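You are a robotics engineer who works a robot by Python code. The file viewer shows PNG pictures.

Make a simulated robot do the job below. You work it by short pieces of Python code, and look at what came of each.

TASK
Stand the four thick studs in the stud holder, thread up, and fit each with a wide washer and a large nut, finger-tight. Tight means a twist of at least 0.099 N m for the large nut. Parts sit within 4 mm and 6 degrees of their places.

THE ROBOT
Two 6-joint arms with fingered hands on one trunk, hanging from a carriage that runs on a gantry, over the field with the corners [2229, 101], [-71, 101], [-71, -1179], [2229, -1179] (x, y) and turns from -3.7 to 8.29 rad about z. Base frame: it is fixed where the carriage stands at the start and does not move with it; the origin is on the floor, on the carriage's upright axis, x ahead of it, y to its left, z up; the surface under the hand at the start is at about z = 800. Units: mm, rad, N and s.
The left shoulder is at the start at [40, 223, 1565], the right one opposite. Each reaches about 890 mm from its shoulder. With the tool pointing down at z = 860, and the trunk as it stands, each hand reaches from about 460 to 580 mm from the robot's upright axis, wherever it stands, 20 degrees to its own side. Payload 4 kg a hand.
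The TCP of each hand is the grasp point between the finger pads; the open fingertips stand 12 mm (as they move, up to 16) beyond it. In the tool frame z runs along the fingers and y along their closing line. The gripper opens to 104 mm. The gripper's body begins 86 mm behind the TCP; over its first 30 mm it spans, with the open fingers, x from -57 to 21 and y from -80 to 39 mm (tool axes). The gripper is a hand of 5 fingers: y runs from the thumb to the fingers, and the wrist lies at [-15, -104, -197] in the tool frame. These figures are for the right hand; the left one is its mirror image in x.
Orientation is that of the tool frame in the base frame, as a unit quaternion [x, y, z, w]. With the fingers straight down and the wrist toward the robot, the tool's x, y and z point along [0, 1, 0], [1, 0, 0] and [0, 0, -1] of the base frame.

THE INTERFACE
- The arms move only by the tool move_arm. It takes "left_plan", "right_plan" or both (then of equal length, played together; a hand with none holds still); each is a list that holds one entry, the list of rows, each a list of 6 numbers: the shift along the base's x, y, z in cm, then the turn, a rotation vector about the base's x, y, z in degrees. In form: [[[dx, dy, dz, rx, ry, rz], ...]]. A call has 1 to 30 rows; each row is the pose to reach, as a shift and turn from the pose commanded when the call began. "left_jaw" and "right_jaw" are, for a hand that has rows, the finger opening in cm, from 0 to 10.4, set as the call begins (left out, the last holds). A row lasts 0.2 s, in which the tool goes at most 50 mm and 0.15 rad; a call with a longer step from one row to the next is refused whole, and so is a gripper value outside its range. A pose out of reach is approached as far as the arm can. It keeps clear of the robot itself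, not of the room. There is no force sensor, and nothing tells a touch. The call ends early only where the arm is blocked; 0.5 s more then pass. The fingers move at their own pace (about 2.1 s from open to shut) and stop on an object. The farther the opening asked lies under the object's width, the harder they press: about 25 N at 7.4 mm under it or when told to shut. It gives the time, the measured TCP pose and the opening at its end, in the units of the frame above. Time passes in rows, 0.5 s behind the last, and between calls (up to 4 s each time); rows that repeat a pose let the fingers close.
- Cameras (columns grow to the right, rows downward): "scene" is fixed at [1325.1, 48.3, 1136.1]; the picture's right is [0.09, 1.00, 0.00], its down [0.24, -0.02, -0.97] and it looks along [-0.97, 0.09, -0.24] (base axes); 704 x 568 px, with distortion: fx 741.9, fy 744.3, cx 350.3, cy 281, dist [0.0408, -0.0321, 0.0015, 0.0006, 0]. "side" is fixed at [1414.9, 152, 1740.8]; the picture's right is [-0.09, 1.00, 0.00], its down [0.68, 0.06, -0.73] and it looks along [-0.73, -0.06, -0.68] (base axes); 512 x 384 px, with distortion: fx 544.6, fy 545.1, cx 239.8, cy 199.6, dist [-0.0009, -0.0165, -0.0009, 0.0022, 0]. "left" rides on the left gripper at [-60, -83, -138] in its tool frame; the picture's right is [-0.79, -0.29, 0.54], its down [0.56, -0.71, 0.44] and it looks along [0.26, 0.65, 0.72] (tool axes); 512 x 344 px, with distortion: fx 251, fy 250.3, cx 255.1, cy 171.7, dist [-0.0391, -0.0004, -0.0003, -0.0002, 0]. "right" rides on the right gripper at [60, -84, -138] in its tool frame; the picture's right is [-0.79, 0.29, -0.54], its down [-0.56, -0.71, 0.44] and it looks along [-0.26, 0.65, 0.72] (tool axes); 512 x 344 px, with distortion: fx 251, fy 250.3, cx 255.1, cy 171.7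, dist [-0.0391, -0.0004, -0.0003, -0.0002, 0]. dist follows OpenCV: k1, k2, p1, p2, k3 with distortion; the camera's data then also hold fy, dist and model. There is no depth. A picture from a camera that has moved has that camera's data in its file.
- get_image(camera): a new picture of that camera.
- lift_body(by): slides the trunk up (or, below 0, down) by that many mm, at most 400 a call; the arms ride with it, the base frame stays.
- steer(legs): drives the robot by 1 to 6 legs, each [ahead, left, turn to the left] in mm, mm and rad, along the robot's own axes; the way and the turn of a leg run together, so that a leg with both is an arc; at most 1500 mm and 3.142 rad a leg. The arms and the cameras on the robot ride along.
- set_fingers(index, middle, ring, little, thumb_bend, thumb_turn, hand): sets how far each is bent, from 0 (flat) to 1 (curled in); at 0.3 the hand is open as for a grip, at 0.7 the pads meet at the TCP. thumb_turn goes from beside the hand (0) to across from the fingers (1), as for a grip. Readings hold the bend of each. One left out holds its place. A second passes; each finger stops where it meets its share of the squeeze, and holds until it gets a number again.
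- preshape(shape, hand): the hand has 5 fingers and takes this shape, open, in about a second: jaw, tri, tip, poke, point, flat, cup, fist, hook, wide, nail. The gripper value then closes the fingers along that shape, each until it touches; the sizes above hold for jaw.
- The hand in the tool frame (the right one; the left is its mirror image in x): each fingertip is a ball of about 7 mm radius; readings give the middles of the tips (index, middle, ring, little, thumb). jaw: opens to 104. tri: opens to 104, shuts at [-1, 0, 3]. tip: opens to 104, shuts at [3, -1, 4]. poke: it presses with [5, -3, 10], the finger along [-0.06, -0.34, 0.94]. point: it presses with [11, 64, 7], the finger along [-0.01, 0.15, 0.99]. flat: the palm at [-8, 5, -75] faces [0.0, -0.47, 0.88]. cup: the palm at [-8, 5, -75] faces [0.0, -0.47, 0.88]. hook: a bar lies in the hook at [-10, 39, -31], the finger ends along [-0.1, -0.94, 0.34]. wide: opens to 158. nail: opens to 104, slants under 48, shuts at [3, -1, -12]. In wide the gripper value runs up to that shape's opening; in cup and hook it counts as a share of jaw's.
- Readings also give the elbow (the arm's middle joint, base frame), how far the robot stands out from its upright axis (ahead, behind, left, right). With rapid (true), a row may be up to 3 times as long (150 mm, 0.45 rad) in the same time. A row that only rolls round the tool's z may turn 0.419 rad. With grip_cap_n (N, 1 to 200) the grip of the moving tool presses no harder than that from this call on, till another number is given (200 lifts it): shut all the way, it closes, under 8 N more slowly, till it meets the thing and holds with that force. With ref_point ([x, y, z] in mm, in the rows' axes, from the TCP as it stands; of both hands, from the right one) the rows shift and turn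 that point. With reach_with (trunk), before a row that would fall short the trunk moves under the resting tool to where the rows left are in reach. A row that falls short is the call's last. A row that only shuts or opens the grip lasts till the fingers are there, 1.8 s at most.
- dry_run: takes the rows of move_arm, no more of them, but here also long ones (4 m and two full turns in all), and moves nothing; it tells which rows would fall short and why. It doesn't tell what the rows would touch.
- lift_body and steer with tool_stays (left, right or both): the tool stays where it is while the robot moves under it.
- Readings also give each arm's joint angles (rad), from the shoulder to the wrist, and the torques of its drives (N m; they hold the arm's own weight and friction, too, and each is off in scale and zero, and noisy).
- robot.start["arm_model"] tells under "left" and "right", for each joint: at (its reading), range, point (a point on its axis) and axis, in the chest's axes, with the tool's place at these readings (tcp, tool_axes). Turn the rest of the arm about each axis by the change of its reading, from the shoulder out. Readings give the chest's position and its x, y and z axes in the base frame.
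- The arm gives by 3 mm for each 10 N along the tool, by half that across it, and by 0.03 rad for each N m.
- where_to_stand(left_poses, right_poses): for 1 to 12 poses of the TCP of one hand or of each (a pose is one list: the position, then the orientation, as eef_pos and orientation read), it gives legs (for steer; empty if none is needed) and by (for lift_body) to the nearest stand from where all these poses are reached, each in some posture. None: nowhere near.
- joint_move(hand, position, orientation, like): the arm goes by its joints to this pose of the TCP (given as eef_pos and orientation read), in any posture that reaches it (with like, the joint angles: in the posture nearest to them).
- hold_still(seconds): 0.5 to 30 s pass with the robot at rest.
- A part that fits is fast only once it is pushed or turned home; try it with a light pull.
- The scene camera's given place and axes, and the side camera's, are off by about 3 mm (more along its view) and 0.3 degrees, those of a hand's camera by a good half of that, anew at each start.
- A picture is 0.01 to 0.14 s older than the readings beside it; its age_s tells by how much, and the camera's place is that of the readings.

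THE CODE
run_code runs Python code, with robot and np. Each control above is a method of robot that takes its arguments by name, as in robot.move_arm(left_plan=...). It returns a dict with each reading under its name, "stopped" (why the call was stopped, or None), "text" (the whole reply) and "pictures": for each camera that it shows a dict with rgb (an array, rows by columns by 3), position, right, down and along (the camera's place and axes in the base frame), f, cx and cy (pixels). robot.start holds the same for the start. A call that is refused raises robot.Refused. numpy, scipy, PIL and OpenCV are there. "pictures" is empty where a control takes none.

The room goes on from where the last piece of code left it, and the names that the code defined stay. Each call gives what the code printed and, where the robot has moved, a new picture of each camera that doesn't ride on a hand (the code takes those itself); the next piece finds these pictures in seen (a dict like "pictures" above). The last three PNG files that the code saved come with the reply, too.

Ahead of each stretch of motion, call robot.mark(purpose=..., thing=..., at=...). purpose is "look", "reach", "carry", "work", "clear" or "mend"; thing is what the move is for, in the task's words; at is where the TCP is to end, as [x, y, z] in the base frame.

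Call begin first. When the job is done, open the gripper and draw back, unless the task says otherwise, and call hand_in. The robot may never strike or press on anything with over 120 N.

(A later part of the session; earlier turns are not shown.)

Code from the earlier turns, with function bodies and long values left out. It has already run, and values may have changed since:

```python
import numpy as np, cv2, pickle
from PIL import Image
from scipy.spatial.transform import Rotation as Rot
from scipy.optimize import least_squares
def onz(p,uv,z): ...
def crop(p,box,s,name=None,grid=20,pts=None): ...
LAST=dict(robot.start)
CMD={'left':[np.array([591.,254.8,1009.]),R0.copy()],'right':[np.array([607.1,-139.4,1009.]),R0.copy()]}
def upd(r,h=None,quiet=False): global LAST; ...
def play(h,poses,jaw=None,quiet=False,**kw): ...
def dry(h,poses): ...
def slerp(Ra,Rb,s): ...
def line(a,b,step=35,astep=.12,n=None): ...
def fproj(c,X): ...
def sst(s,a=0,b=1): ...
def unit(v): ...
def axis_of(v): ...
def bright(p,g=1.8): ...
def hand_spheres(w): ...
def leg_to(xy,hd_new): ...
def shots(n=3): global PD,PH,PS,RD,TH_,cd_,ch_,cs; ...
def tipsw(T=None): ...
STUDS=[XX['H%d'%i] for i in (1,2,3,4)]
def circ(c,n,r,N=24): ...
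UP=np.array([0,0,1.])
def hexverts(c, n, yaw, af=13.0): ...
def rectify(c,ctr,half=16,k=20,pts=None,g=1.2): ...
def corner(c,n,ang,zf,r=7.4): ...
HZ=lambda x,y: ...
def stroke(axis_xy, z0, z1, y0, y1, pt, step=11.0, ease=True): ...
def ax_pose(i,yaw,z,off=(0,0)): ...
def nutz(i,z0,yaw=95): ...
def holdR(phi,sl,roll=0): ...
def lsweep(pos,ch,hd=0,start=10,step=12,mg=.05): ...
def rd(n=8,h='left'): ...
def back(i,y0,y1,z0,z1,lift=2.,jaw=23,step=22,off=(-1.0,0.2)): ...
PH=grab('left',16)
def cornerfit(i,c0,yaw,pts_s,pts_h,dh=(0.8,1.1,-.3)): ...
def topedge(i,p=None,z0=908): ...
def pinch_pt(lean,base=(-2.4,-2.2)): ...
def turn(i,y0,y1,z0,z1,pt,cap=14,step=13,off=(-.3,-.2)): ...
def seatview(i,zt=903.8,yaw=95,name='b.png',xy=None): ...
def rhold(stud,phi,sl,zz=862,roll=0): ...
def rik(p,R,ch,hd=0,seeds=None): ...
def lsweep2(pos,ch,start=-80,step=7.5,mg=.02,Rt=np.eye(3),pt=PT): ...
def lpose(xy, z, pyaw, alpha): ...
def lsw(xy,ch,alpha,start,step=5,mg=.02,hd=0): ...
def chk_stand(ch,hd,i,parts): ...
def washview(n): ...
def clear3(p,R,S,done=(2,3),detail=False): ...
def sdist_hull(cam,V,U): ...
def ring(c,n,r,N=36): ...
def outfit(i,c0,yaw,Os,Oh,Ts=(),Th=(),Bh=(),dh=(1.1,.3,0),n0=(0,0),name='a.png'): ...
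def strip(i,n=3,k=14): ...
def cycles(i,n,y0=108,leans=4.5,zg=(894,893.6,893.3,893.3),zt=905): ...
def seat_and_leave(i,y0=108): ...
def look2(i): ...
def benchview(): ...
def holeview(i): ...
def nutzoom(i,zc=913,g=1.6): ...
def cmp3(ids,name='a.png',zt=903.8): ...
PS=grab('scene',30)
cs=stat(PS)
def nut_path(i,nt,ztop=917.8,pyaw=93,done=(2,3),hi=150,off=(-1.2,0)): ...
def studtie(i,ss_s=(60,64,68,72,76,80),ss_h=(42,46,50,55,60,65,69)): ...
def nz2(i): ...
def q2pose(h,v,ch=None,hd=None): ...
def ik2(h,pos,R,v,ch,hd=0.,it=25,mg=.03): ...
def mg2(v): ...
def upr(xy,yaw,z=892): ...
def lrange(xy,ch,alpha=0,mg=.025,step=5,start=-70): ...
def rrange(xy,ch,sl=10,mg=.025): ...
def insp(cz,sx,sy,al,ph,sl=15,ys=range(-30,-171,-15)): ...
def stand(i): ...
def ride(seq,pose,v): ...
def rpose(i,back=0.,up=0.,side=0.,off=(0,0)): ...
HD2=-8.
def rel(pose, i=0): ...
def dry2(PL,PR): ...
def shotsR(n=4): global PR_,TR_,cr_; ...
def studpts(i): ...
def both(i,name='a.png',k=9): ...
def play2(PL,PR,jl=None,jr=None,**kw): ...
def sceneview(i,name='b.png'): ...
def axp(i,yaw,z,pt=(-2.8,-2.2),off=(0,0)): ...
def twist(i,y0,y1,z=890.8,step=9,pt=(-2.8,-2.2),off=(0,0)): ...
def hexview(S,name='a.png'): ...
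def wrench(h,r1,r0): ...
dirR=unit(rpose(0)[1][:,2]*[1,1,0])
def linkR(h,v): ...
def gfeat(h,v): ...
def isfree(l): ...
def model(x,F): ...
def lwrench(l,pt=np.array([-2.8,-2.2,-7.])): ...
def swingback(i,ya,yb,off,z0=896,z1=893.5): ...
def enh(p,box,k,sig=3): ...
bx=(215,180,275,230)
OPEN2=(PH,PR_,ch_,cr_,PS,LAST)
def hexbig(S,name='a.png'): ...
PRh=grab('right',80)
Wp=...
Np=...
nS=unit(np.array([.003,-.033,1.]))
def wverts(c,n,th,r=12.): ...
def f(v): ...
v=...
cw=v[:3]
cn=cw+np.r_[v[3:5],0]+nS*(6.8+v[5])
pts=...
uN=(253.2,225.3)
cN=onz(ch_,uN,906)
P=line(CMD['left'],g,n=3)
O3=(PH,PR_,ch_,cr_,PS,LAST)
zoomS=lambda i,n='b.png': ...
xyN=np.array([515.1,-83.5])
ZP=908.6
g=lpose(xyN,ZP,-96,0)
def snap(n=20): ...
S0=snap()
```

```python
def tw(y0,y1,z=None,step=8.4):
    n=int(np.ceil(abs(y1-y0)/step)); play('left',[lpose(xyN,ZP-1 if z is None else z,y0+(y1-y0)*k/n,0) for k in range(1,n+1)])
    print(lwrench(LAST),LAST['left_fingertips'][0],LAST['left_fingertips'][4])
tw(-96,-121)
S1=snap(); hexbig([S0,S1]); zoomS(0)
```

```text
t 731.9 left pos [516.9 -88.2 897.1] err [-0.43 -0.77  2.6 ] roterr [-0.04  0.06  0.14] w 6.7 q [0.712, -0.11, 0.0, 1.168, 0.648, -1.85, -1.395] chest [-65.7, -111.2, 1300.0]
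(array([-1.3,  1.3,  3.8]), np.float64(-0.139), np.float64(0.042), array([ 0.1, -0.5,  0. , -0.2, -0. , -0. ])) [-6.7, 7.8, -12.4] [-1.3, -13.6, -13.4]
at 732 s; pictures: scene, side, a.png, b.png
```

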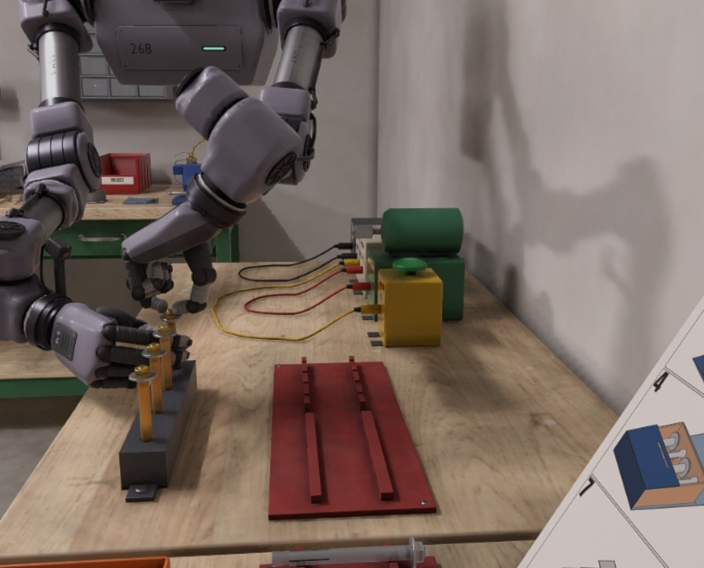

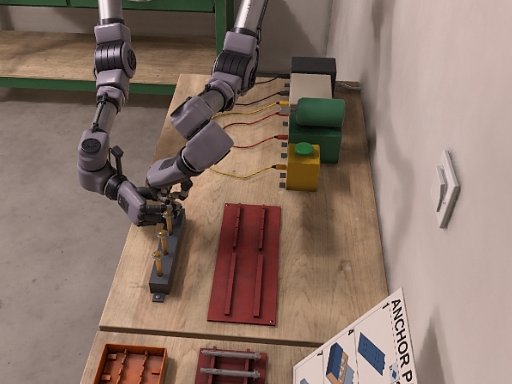

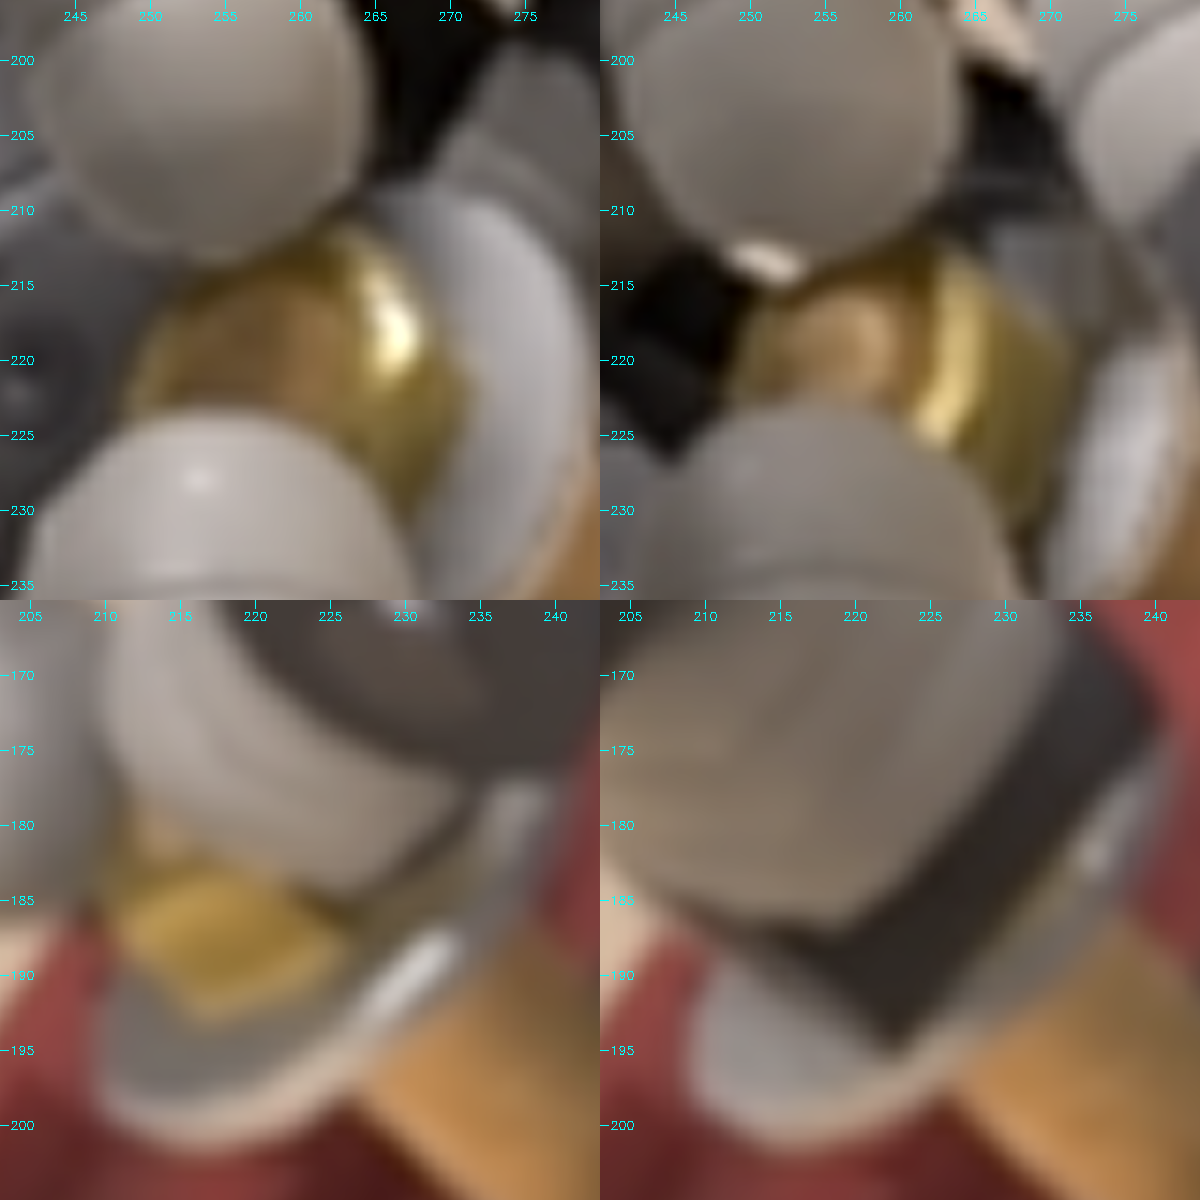

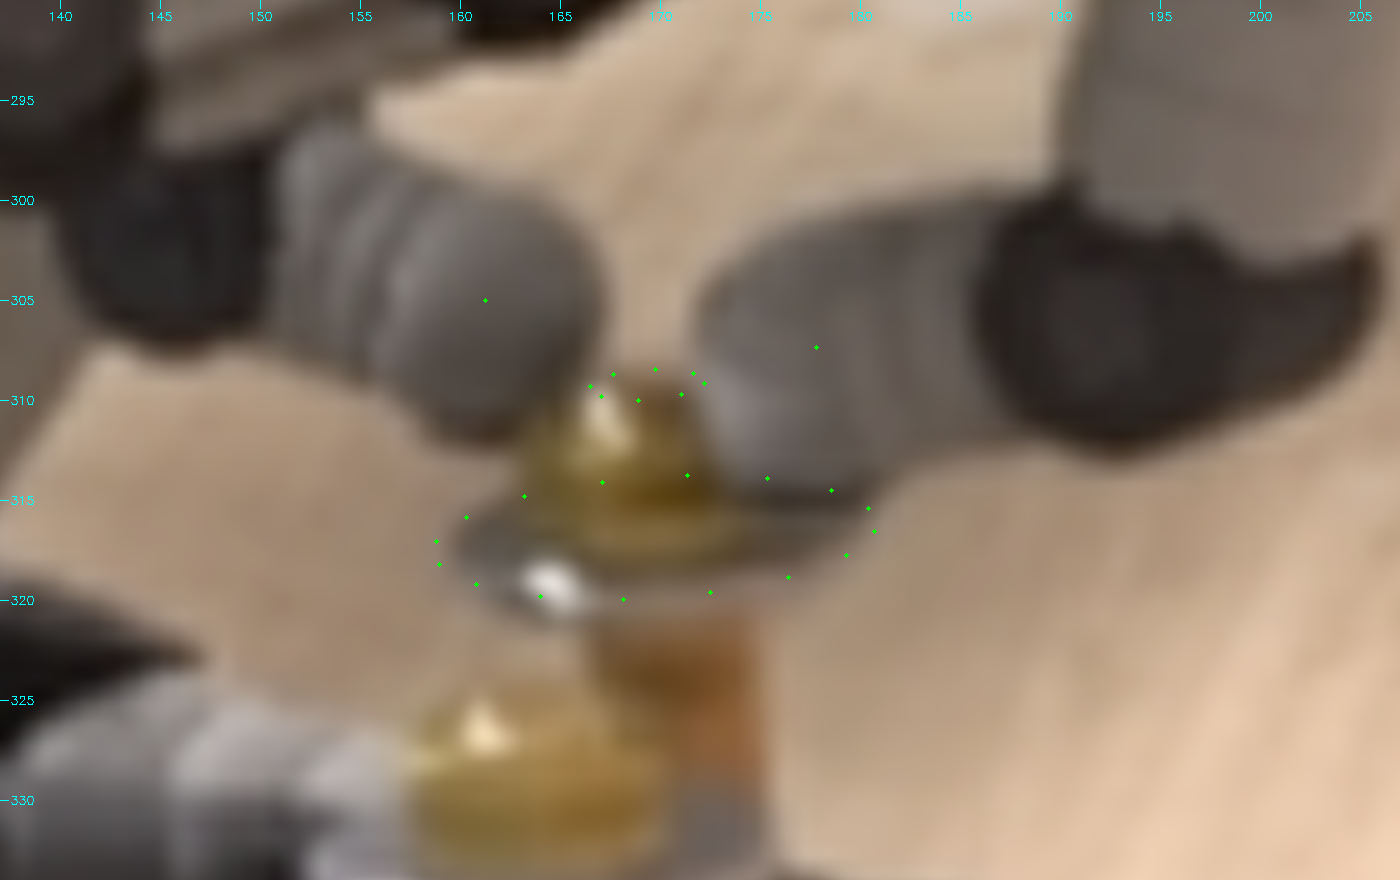

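```python
tw(-121,-141,z=ZP-1.6)
S2=snap(); hexbig([S0,S1,S2]); 
Image.fromarray(np.vstack([np.hstack([crop(bright(p,1.2),bx,8,None,10) for p in (O3[1],S0[1],S1[1],S2[1])]),np.hstack([enh(p,bx,8,1.5) for p in (O3[1],S0[1],S1[1],S2[1])])])).save('b.png')
```

```text
t 733.2 left pos [516.3 -88.3 897.9] err [ 0.45 -0.35  4.  ] roterr [0.04 0.02 0.32] w 6.5 q [0.874, -0.129, 0.0, 0.864, 0.616, -1.944, -1.726] chest [-65.6, -111.2, 1300.0]
(array([-0.6,  0.2,  6. ]), np.float64(-0.249), np.float64(0.042), array([ 0.5, -0.2, -0.9, -0.1,  0. ,  0. ])) [-6.7, 7.8, -12.4] [-1.3, -13.6, -13.4]
at 733 s; pictures: scene, side, a.png, b.png
```

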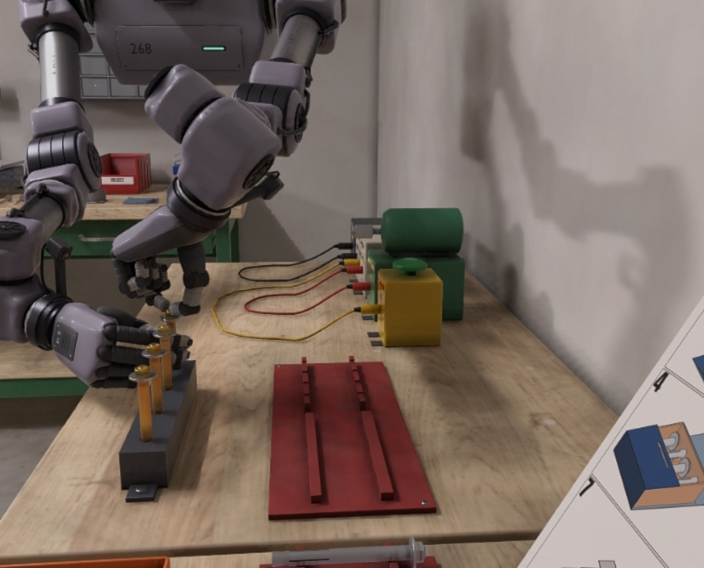

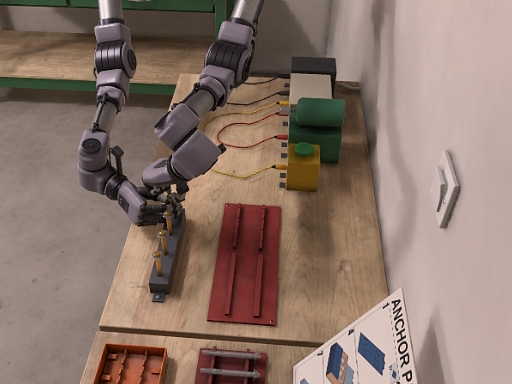

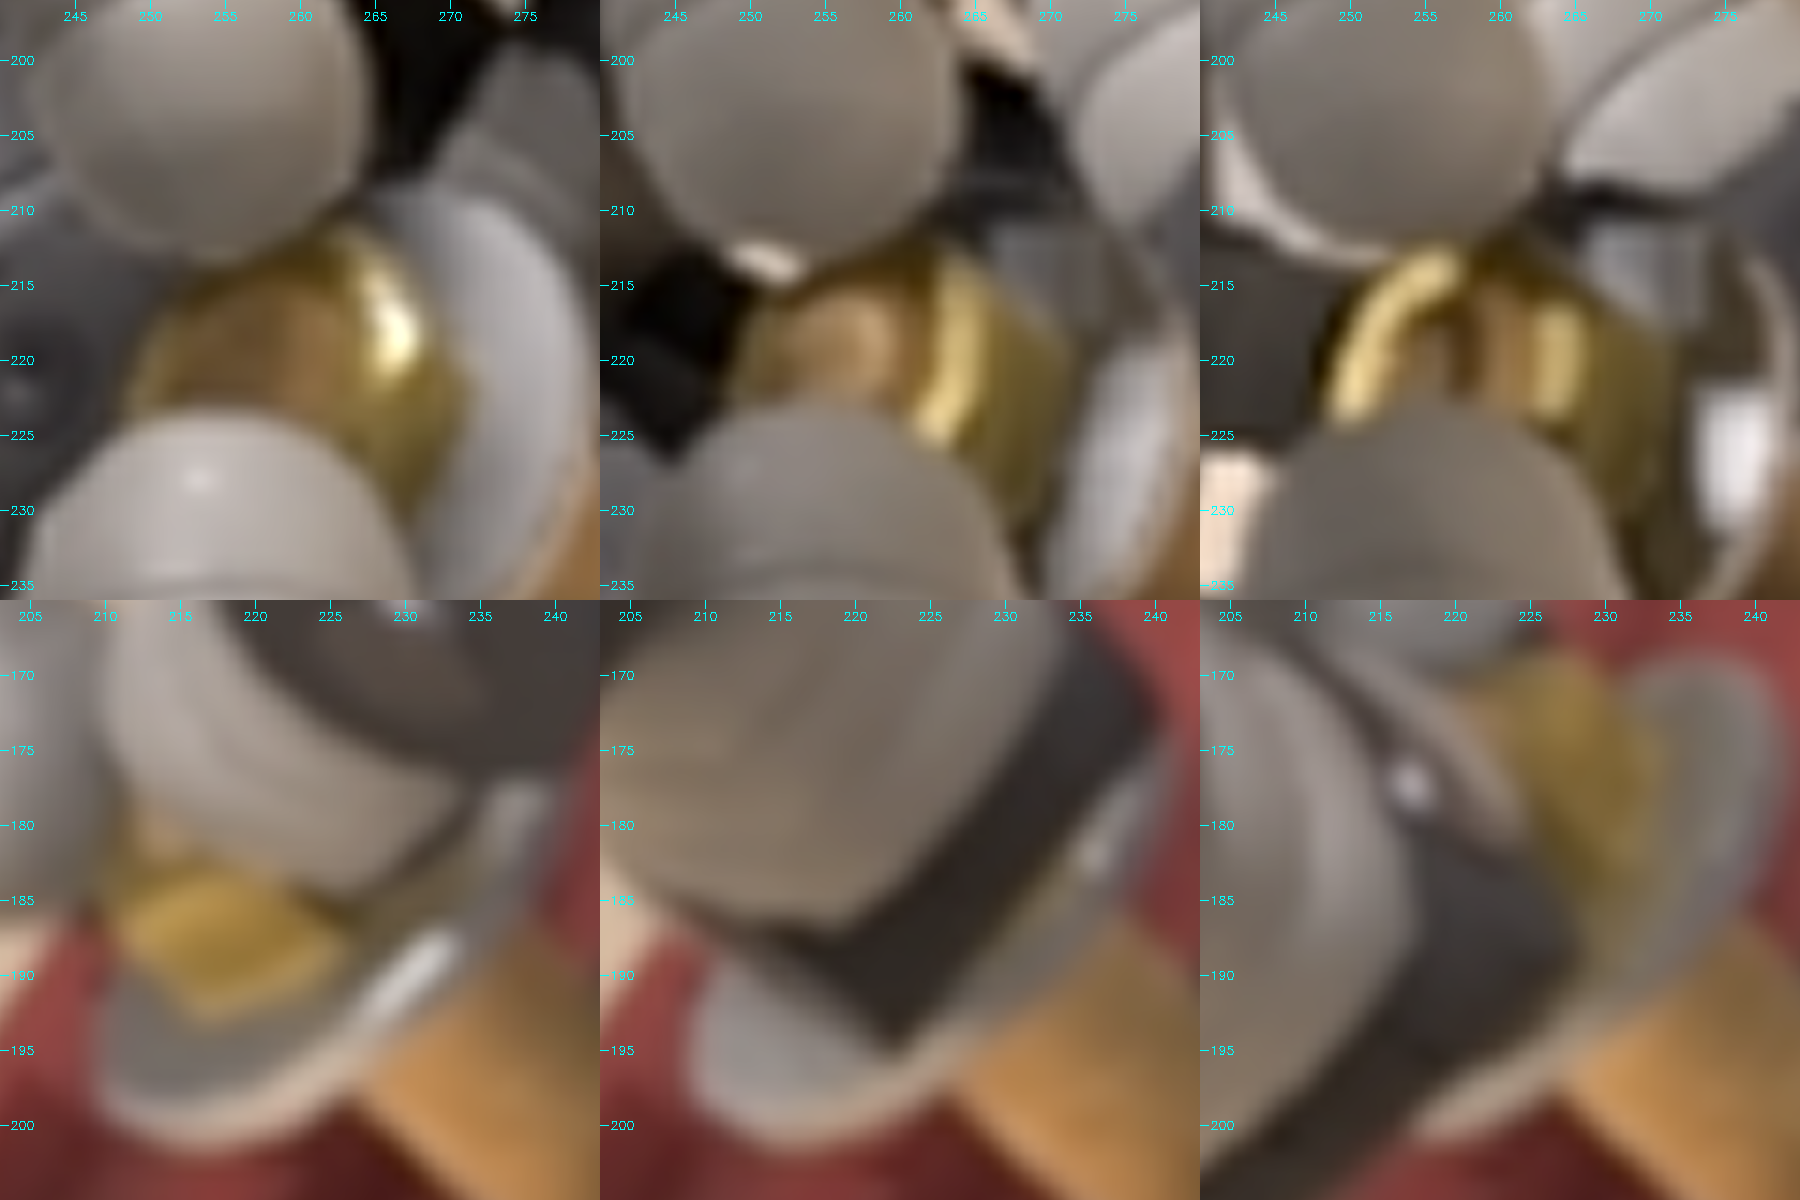

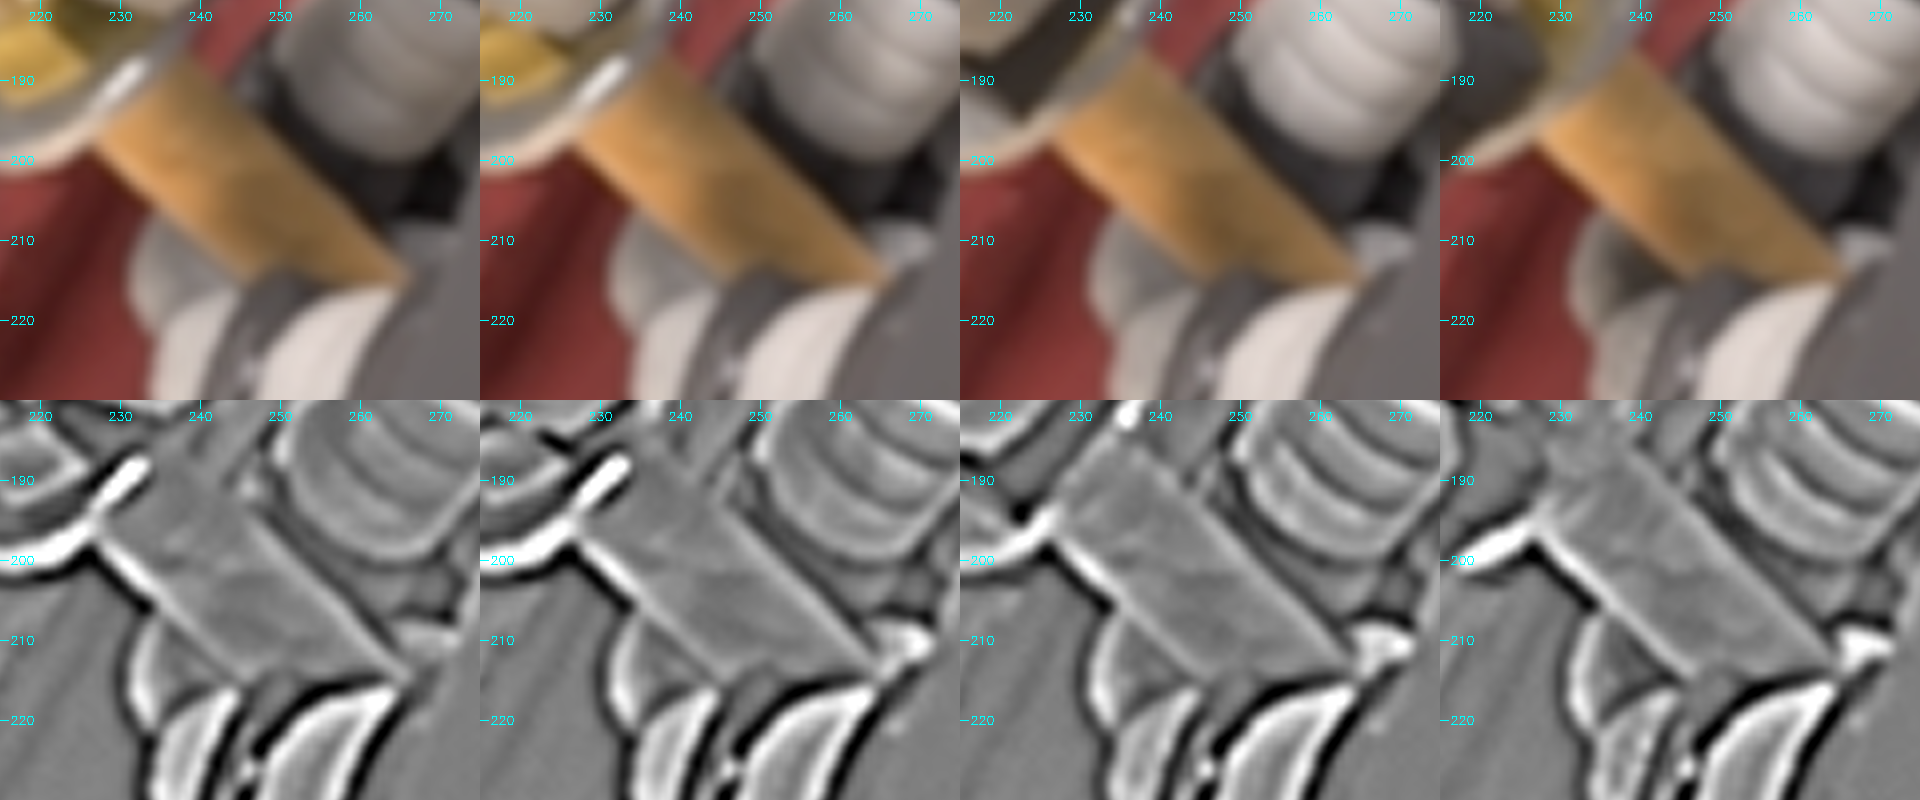

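```python
def leave(i,ya,yb=-74,zup=927,bk=38):
    a=CMD['left']; b=CMD['right']; n=max(5,int(np.ceil(abs(yb-ya)/8.3)))
    PL=[(a[0]+[0,0,2.5],a[1])]*2+[lpose(xyN+(STUDS[i][:2]-xyN)*sst(k/n,.3,1),ZP+1+(zup-ZP-1)*(1-(1-k/n)**2),ya+(yb-ya)*k/n,0) for k in range(1,n+1)]
    g=rpose(i,bk); PR=[(b[0]+dirR*4,b[1]),(b[0]+dirR*6,b[1])]; b2=PR[-1]
    PR+=[(b2[0]+(g[0]-b2[0])*sst(k/n,0,.9),g[1]) for k in range(1,n+1)]
    robot.mark(purpose='clear',thing='large nut and thick stud',at=PL[-1][0].tolist())
    txt=dry2(PL,PR).split('\n')[0]; assert txt.startswith('every'),txt
    play2(PL,PR,jl=22,jr=24)
leave(0,-141)
shots(3); shots(16); shotsR(16); print(TH_[0]-CMD['left'][0],TR_[0]-CMD['right'][0]); both(0); cmp3([0,1,2],'b.png')
```

```text
t 736.6 left pos [517.3 -81.6 915.6] err [-0.96  0.19  1.7 ] roterr [-0.3  -0.14 -0.04] w 22.2 q [0.445, -0.19, 0.0, 1.634, 0.328, -1.583, -0.716] chest [-66.1, -113.6, 1300.3]
t 736.6 right pos [ 522.1 -117.3  872.3] err [ 1.14 -0.08  0.27] roterr [-0.17 -0.14 -0.04] w 23.4 q [0.565, -0.169, 0.0, 0.904, 1.241, -1.119, -0.166] chest [-66.1, -113.6, 1300.3]
[-0.77  0.57  1.25] [0.18 0.51 0.94]
at 737 s; pictures: scene, side, a.png, b.png
```

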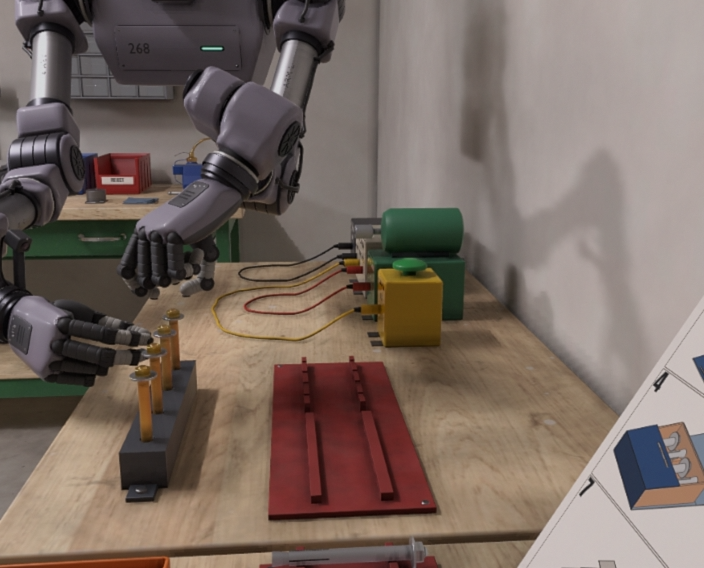

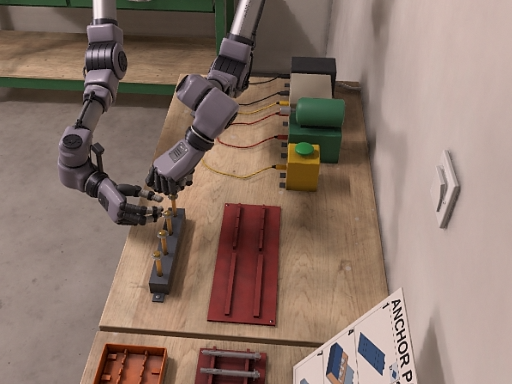

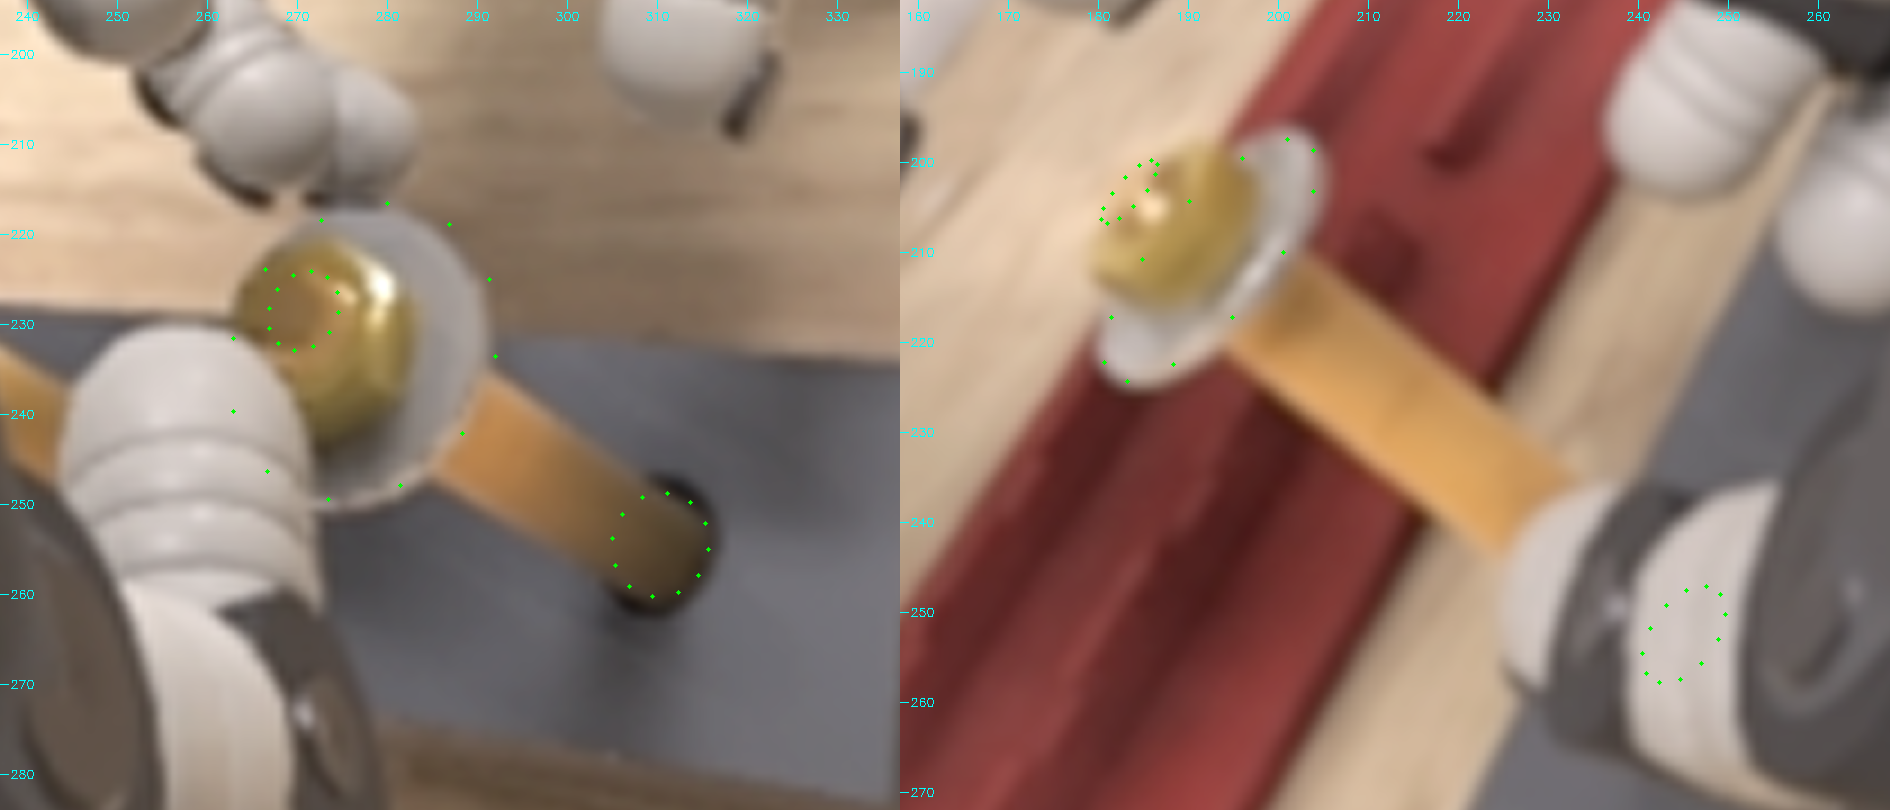

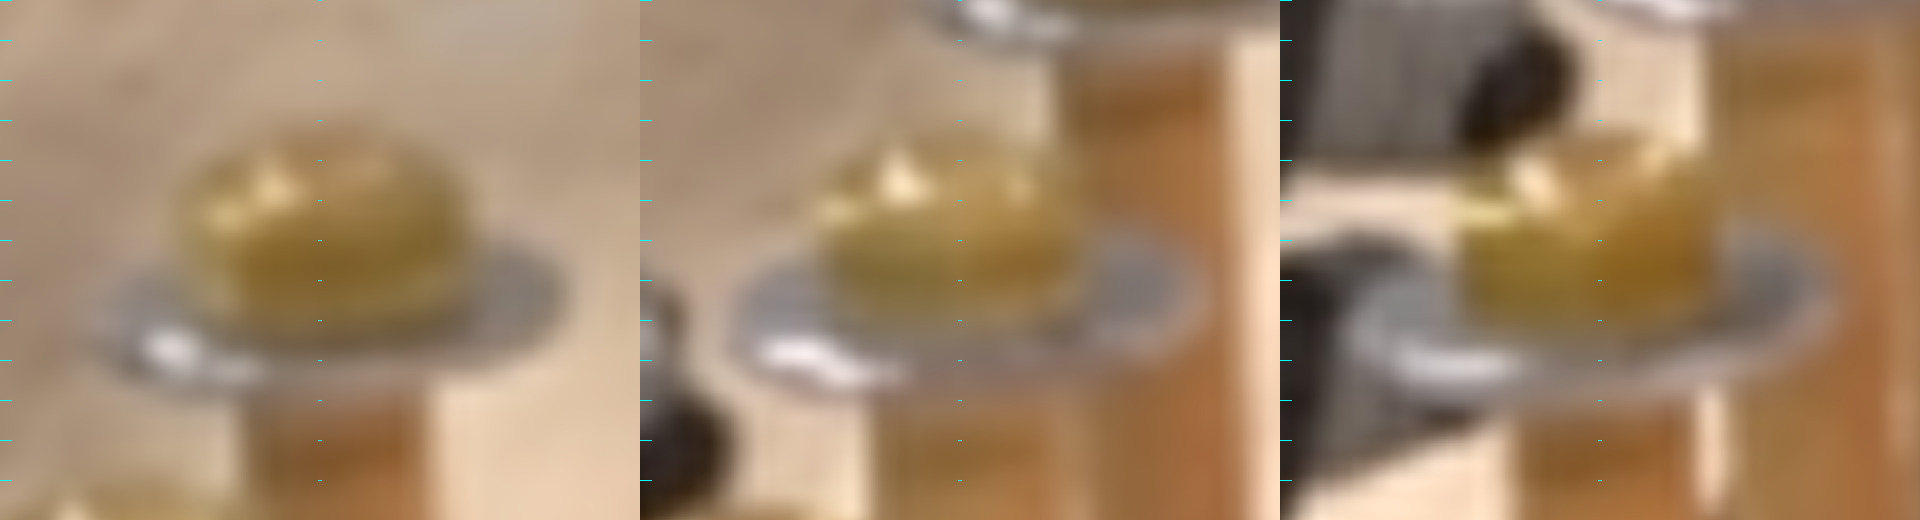

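```python
def gostand(i):
    robot.mark(purpose='reach',thing='thick stud and large nut',at=lpose(STUDS[i][:2],908.6,-74,0)[0].tolist())
    leg,_,_=leg_to(stand(i)[:2]+[.4,1.2],HD2); r=upd(robot.steer(legs=[leg])); print(leg,r['chest position'],r['robot x, y, heading'])
    shots(3); shots(24); shotsR(24)
    CMD['left']=[TH_[0].copy(),TH_[1].copy()]; CMD['right']=[TR_[0].copy(),TR_[1].copy()]
    print(TH_[0]-lpose(STUDS[i][:2],927,-74,0)[0],TR_[0]-rpose(i,38)[0])
def yawview(i,xy=None,yaw=0,name='a.png'):
    xy=STUDS[i][:2] if xy is None else xy; c=np.r_[xy,903.7]
    uL=fproj(ch_,c-[0,0,2])[0].astype(int); uR=fproj(cr_,c-[0,0,3])[0].astype(int)
    pts=np.vstack([[corner(c,UP,yaw+30+60*k,z,7.3) for k in range(6) for z in (.7,5.9)],ring(np.r_[xy,906],UP,3.1,10)])
    L=crop(bright(PH,1.15),(uL[0]-17,uL[1]-17,uL[0]+17,uL[1]+17),20,None,5,pts=fproj(ch_,pts)); Rr=crop(bright(PR_,1.0),(uR[0]-17,uR[1]-17,uR[0]+17,uR[1]+17),20,None,5,pts=fproj(cr_,pts))
    Image.fromarray(np.hstack([L,Rr,cv2.resize(rectify(ch_,c),(600,600)).tolist()+[[[0,0,0]]*600]*80]).astype(np.uint8)).save(name)
gostand(1); yawview(1,yaw=35)
```

```text
[59.546861470877, 8.003096925493255, -0.004913842160857357] [-5.0, -113.9, 1300.7] [-5.8, -115.2, -0.141]
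[-0.66 -2.7   0.43] [-0.09 -2.05  1.21]
at 738 s; pictures: scene, side, a.png
```

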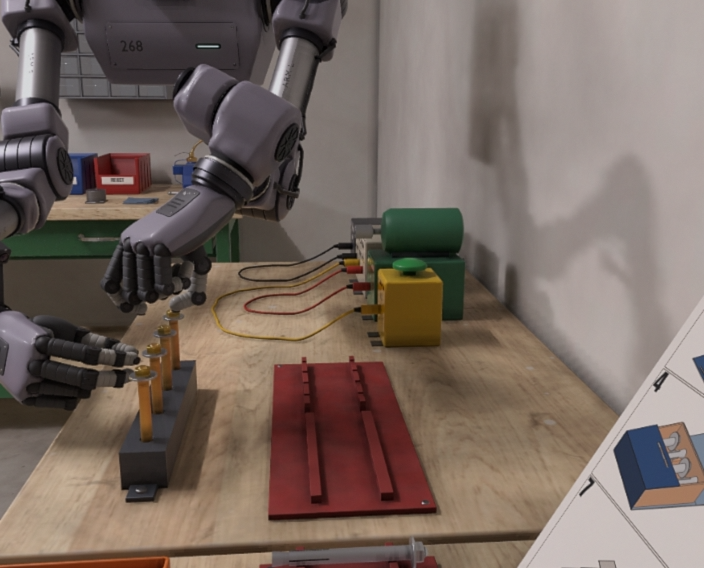

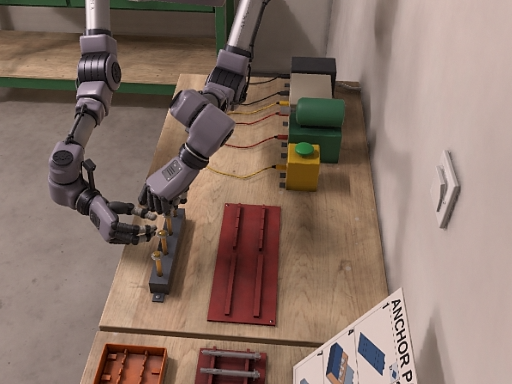

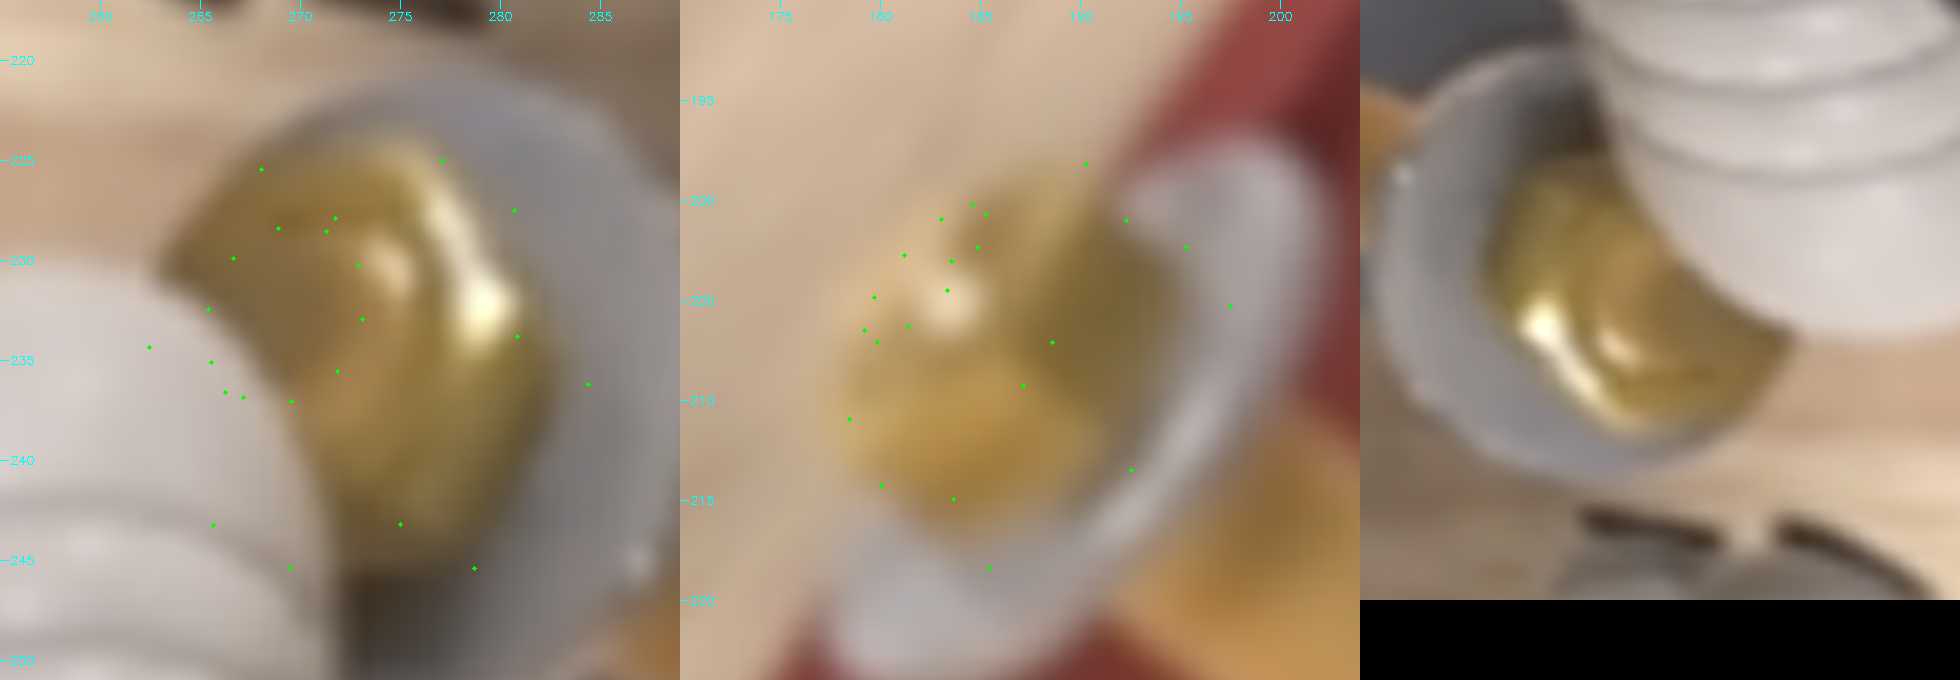

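```python
ZH=861.
def holdstud(i,psi):
    global R0tq
    a=CMD['left']; b=CMD['right']; gl=lpose(STUDS[i][:2]+[1,-4.5],919,psi,0); gr=rpose(i,-4)
    n=max(5,int(np.ceil(np.linalg.norm(Rot.from_matrix(gl[1]@a[1].T).as_rotvec())/.13)))
    S=[sst(k/n,-.15,1.0) for k in range(1,n+1)]
    PL=[(a[0]+(gl[0]-a[0])*s,slerp(a[1],gl[1],(k+1)/n)) for k,s in enumerate(S)]
    d0=b[0]-rpose(i,38)[0]; PR=[(rpose(i,38-42*s)[0]+d0*(1-min(1,2*s)),slerp(b[1],gr[1],min(1,2*s))) for s in S]
    print([round(clear3(*q,hand_spheres(24)[3:],(0,1,2,3)),1) for q in PR]); txt=dry2(PL,PR).split('\n')[0]; assert txt.startswith('every'),txt
    play2(PL,PR); R0tq=LAST
    robot.mark(purpose='work',thing='thick stud',at=gr[0].tolist())
    p0=rpose(i)[0]; R=gr[1]
    play('right',[gr,gr,(gr[0]-3*dirR,R),(gr[0]-7*dirR,R),(gr[0]-10.5*dirR,R)],jaw=0)
    print('pull',wrench('right',LAST,R0tq)[0],LAST['right_fingertips'][0],LAST['right_fingertips'][4])
holdstud(1,-81)
O=snap(); print(TH_[0]-CMD['left'][0]); yawview(1,STUDS[1][:2]+[1,-2.8],39); sceneview(1)
```

```text
[np.float64(21.2), np.float64(16.7), np.float64(12.5), np.float64(8.4), np.float64(6.2)]
t 739.8 left pos [579.9 -87.4 906. ] err [ 0.63 -0.86  0.1 ] roterr [-0.24  0.05  0.2 ] w 22.2 q [0.473, -0.166, 0.0, 1.574, 0.403, -1.602, -0.806] chest [-5.7, -114.8, 1299.5]
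t 739.8 right pos [574.1 -78.9 862.6] err [ 0.71 -1.79  0.44] roterr [-0.05 -0.21  0.2 ] w 23.4 q [0.56, -0.236, 0.0, 0.85, 1.211, -1.07, -0.213] chest [-5.7, -114.8, 1299.5]
t 742.1 right pos [570.4 -74.1 862.6] err [-4.99 13.32  0.44] roterr [0.61 0.23 0.38] w 0.2 q [0.562, -0.232, 0.0, 0.846, 1.222, -1.075, -0.216] chest [-6.3, -112.6, 1301.2]
pull [  6.5 -18.9  -1.8] [6.4, 3.9, 3.1] [-0.9, -2.6, 1.4]
[0.03 3.27 0.47]
at 742 s; pictures: scene, side, a.png, b.png
```

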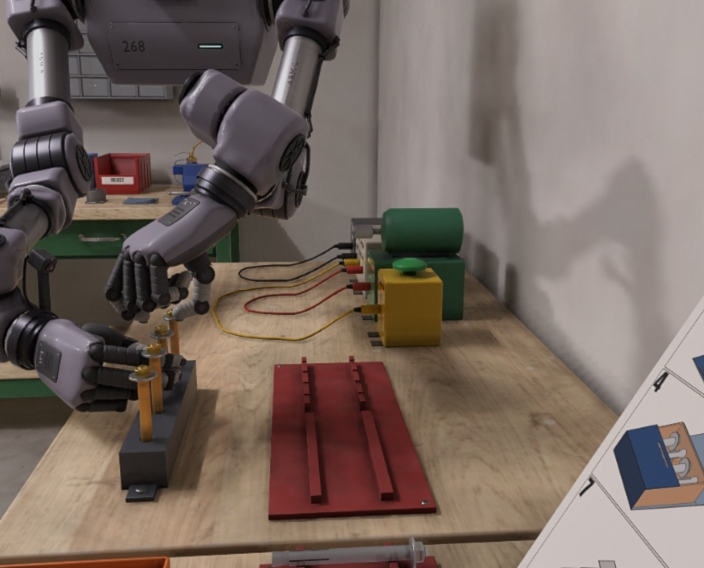

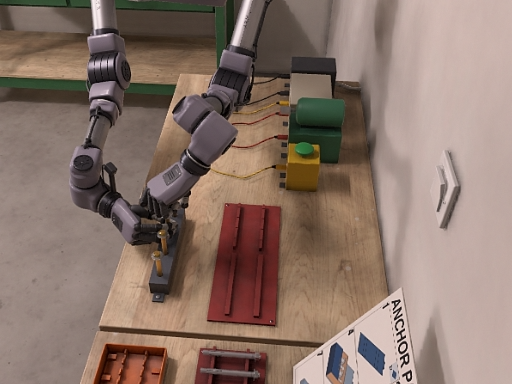

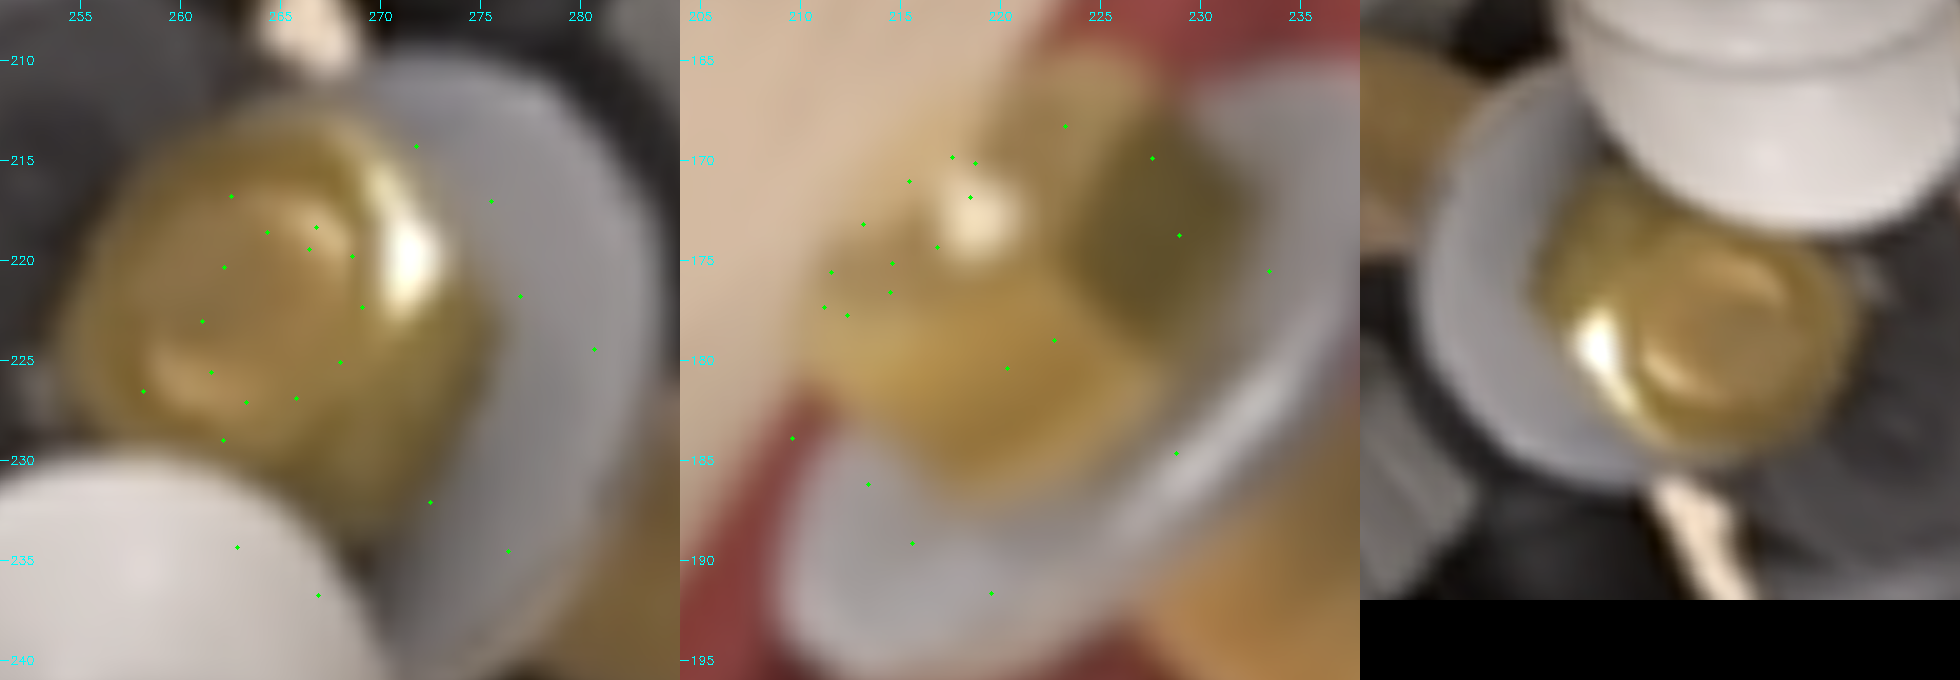

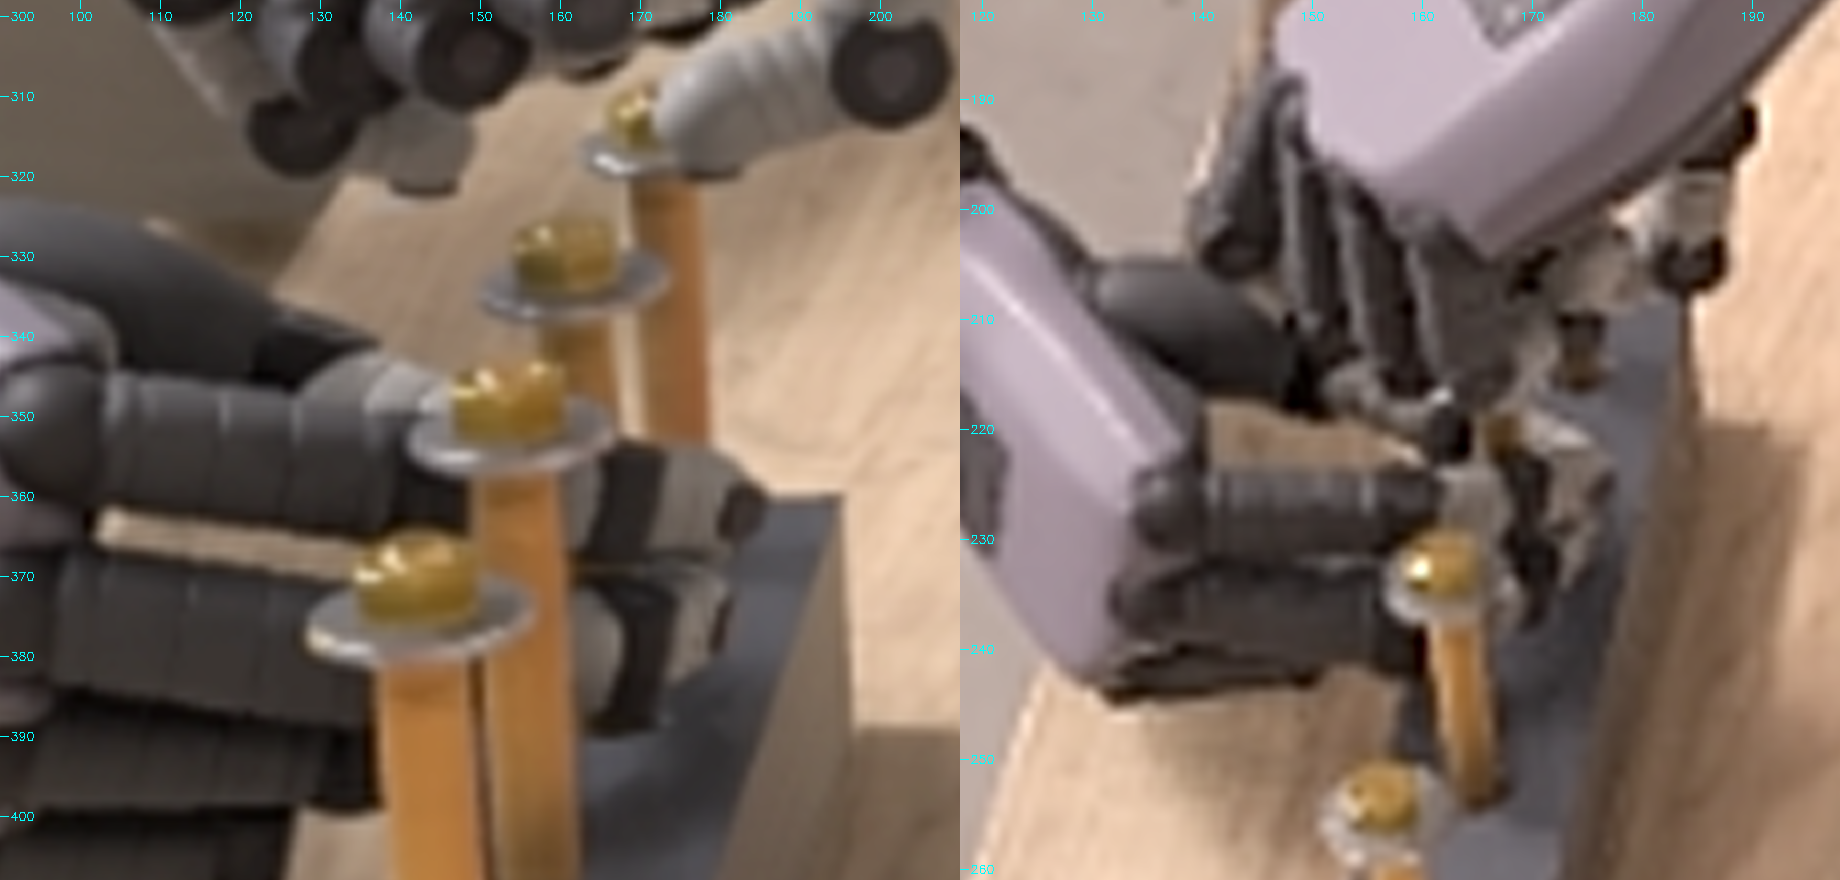

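```python
xyN=onz(ch_,(261.8,221.7),906)[:2]; print(xyN,xyN-STUDS[1][:2],fproj(cs,np.r_[xyN,906])[0])
def godown(psi,adj=(0,0)):
    g=lpose(xyN+adj,ZP,psi,0); robot.mark(purpose='work',thing='large nut',at=g[0].tolist())
    a=CMD['left']; play('left',[(a[0]+(g[0]-a[0])*[1,1,.4],slerp(a[1],g[1],.7)),(a[0]+(g[0]-a[0])*[1,1,.85],g[1]),g])
godown(-80,(-.3,.2)); O=snap(); print(TH_[0]-CMD['left'][0]); hexbig([O3,O]); zoomS(1)
```

```text
[577.72 -84.17] [ 3.68 -3.7 ] [159.57 326.06]
t 743.8 left pos [582.5 -86.5 895.6] err [ 0.82 -1.03  0.1 ] roterr [ 0.2   0.17 -0.33] w 22.2 q [0.475, -0.169, 0.0, 1.538, 0.391, -1.569, -0.813] chest [-6.4, -112.7, 1301.2]
[ 0.35 -0.89  0.58]
at 744 s; pictures: scene, side, a.png, b.png
```

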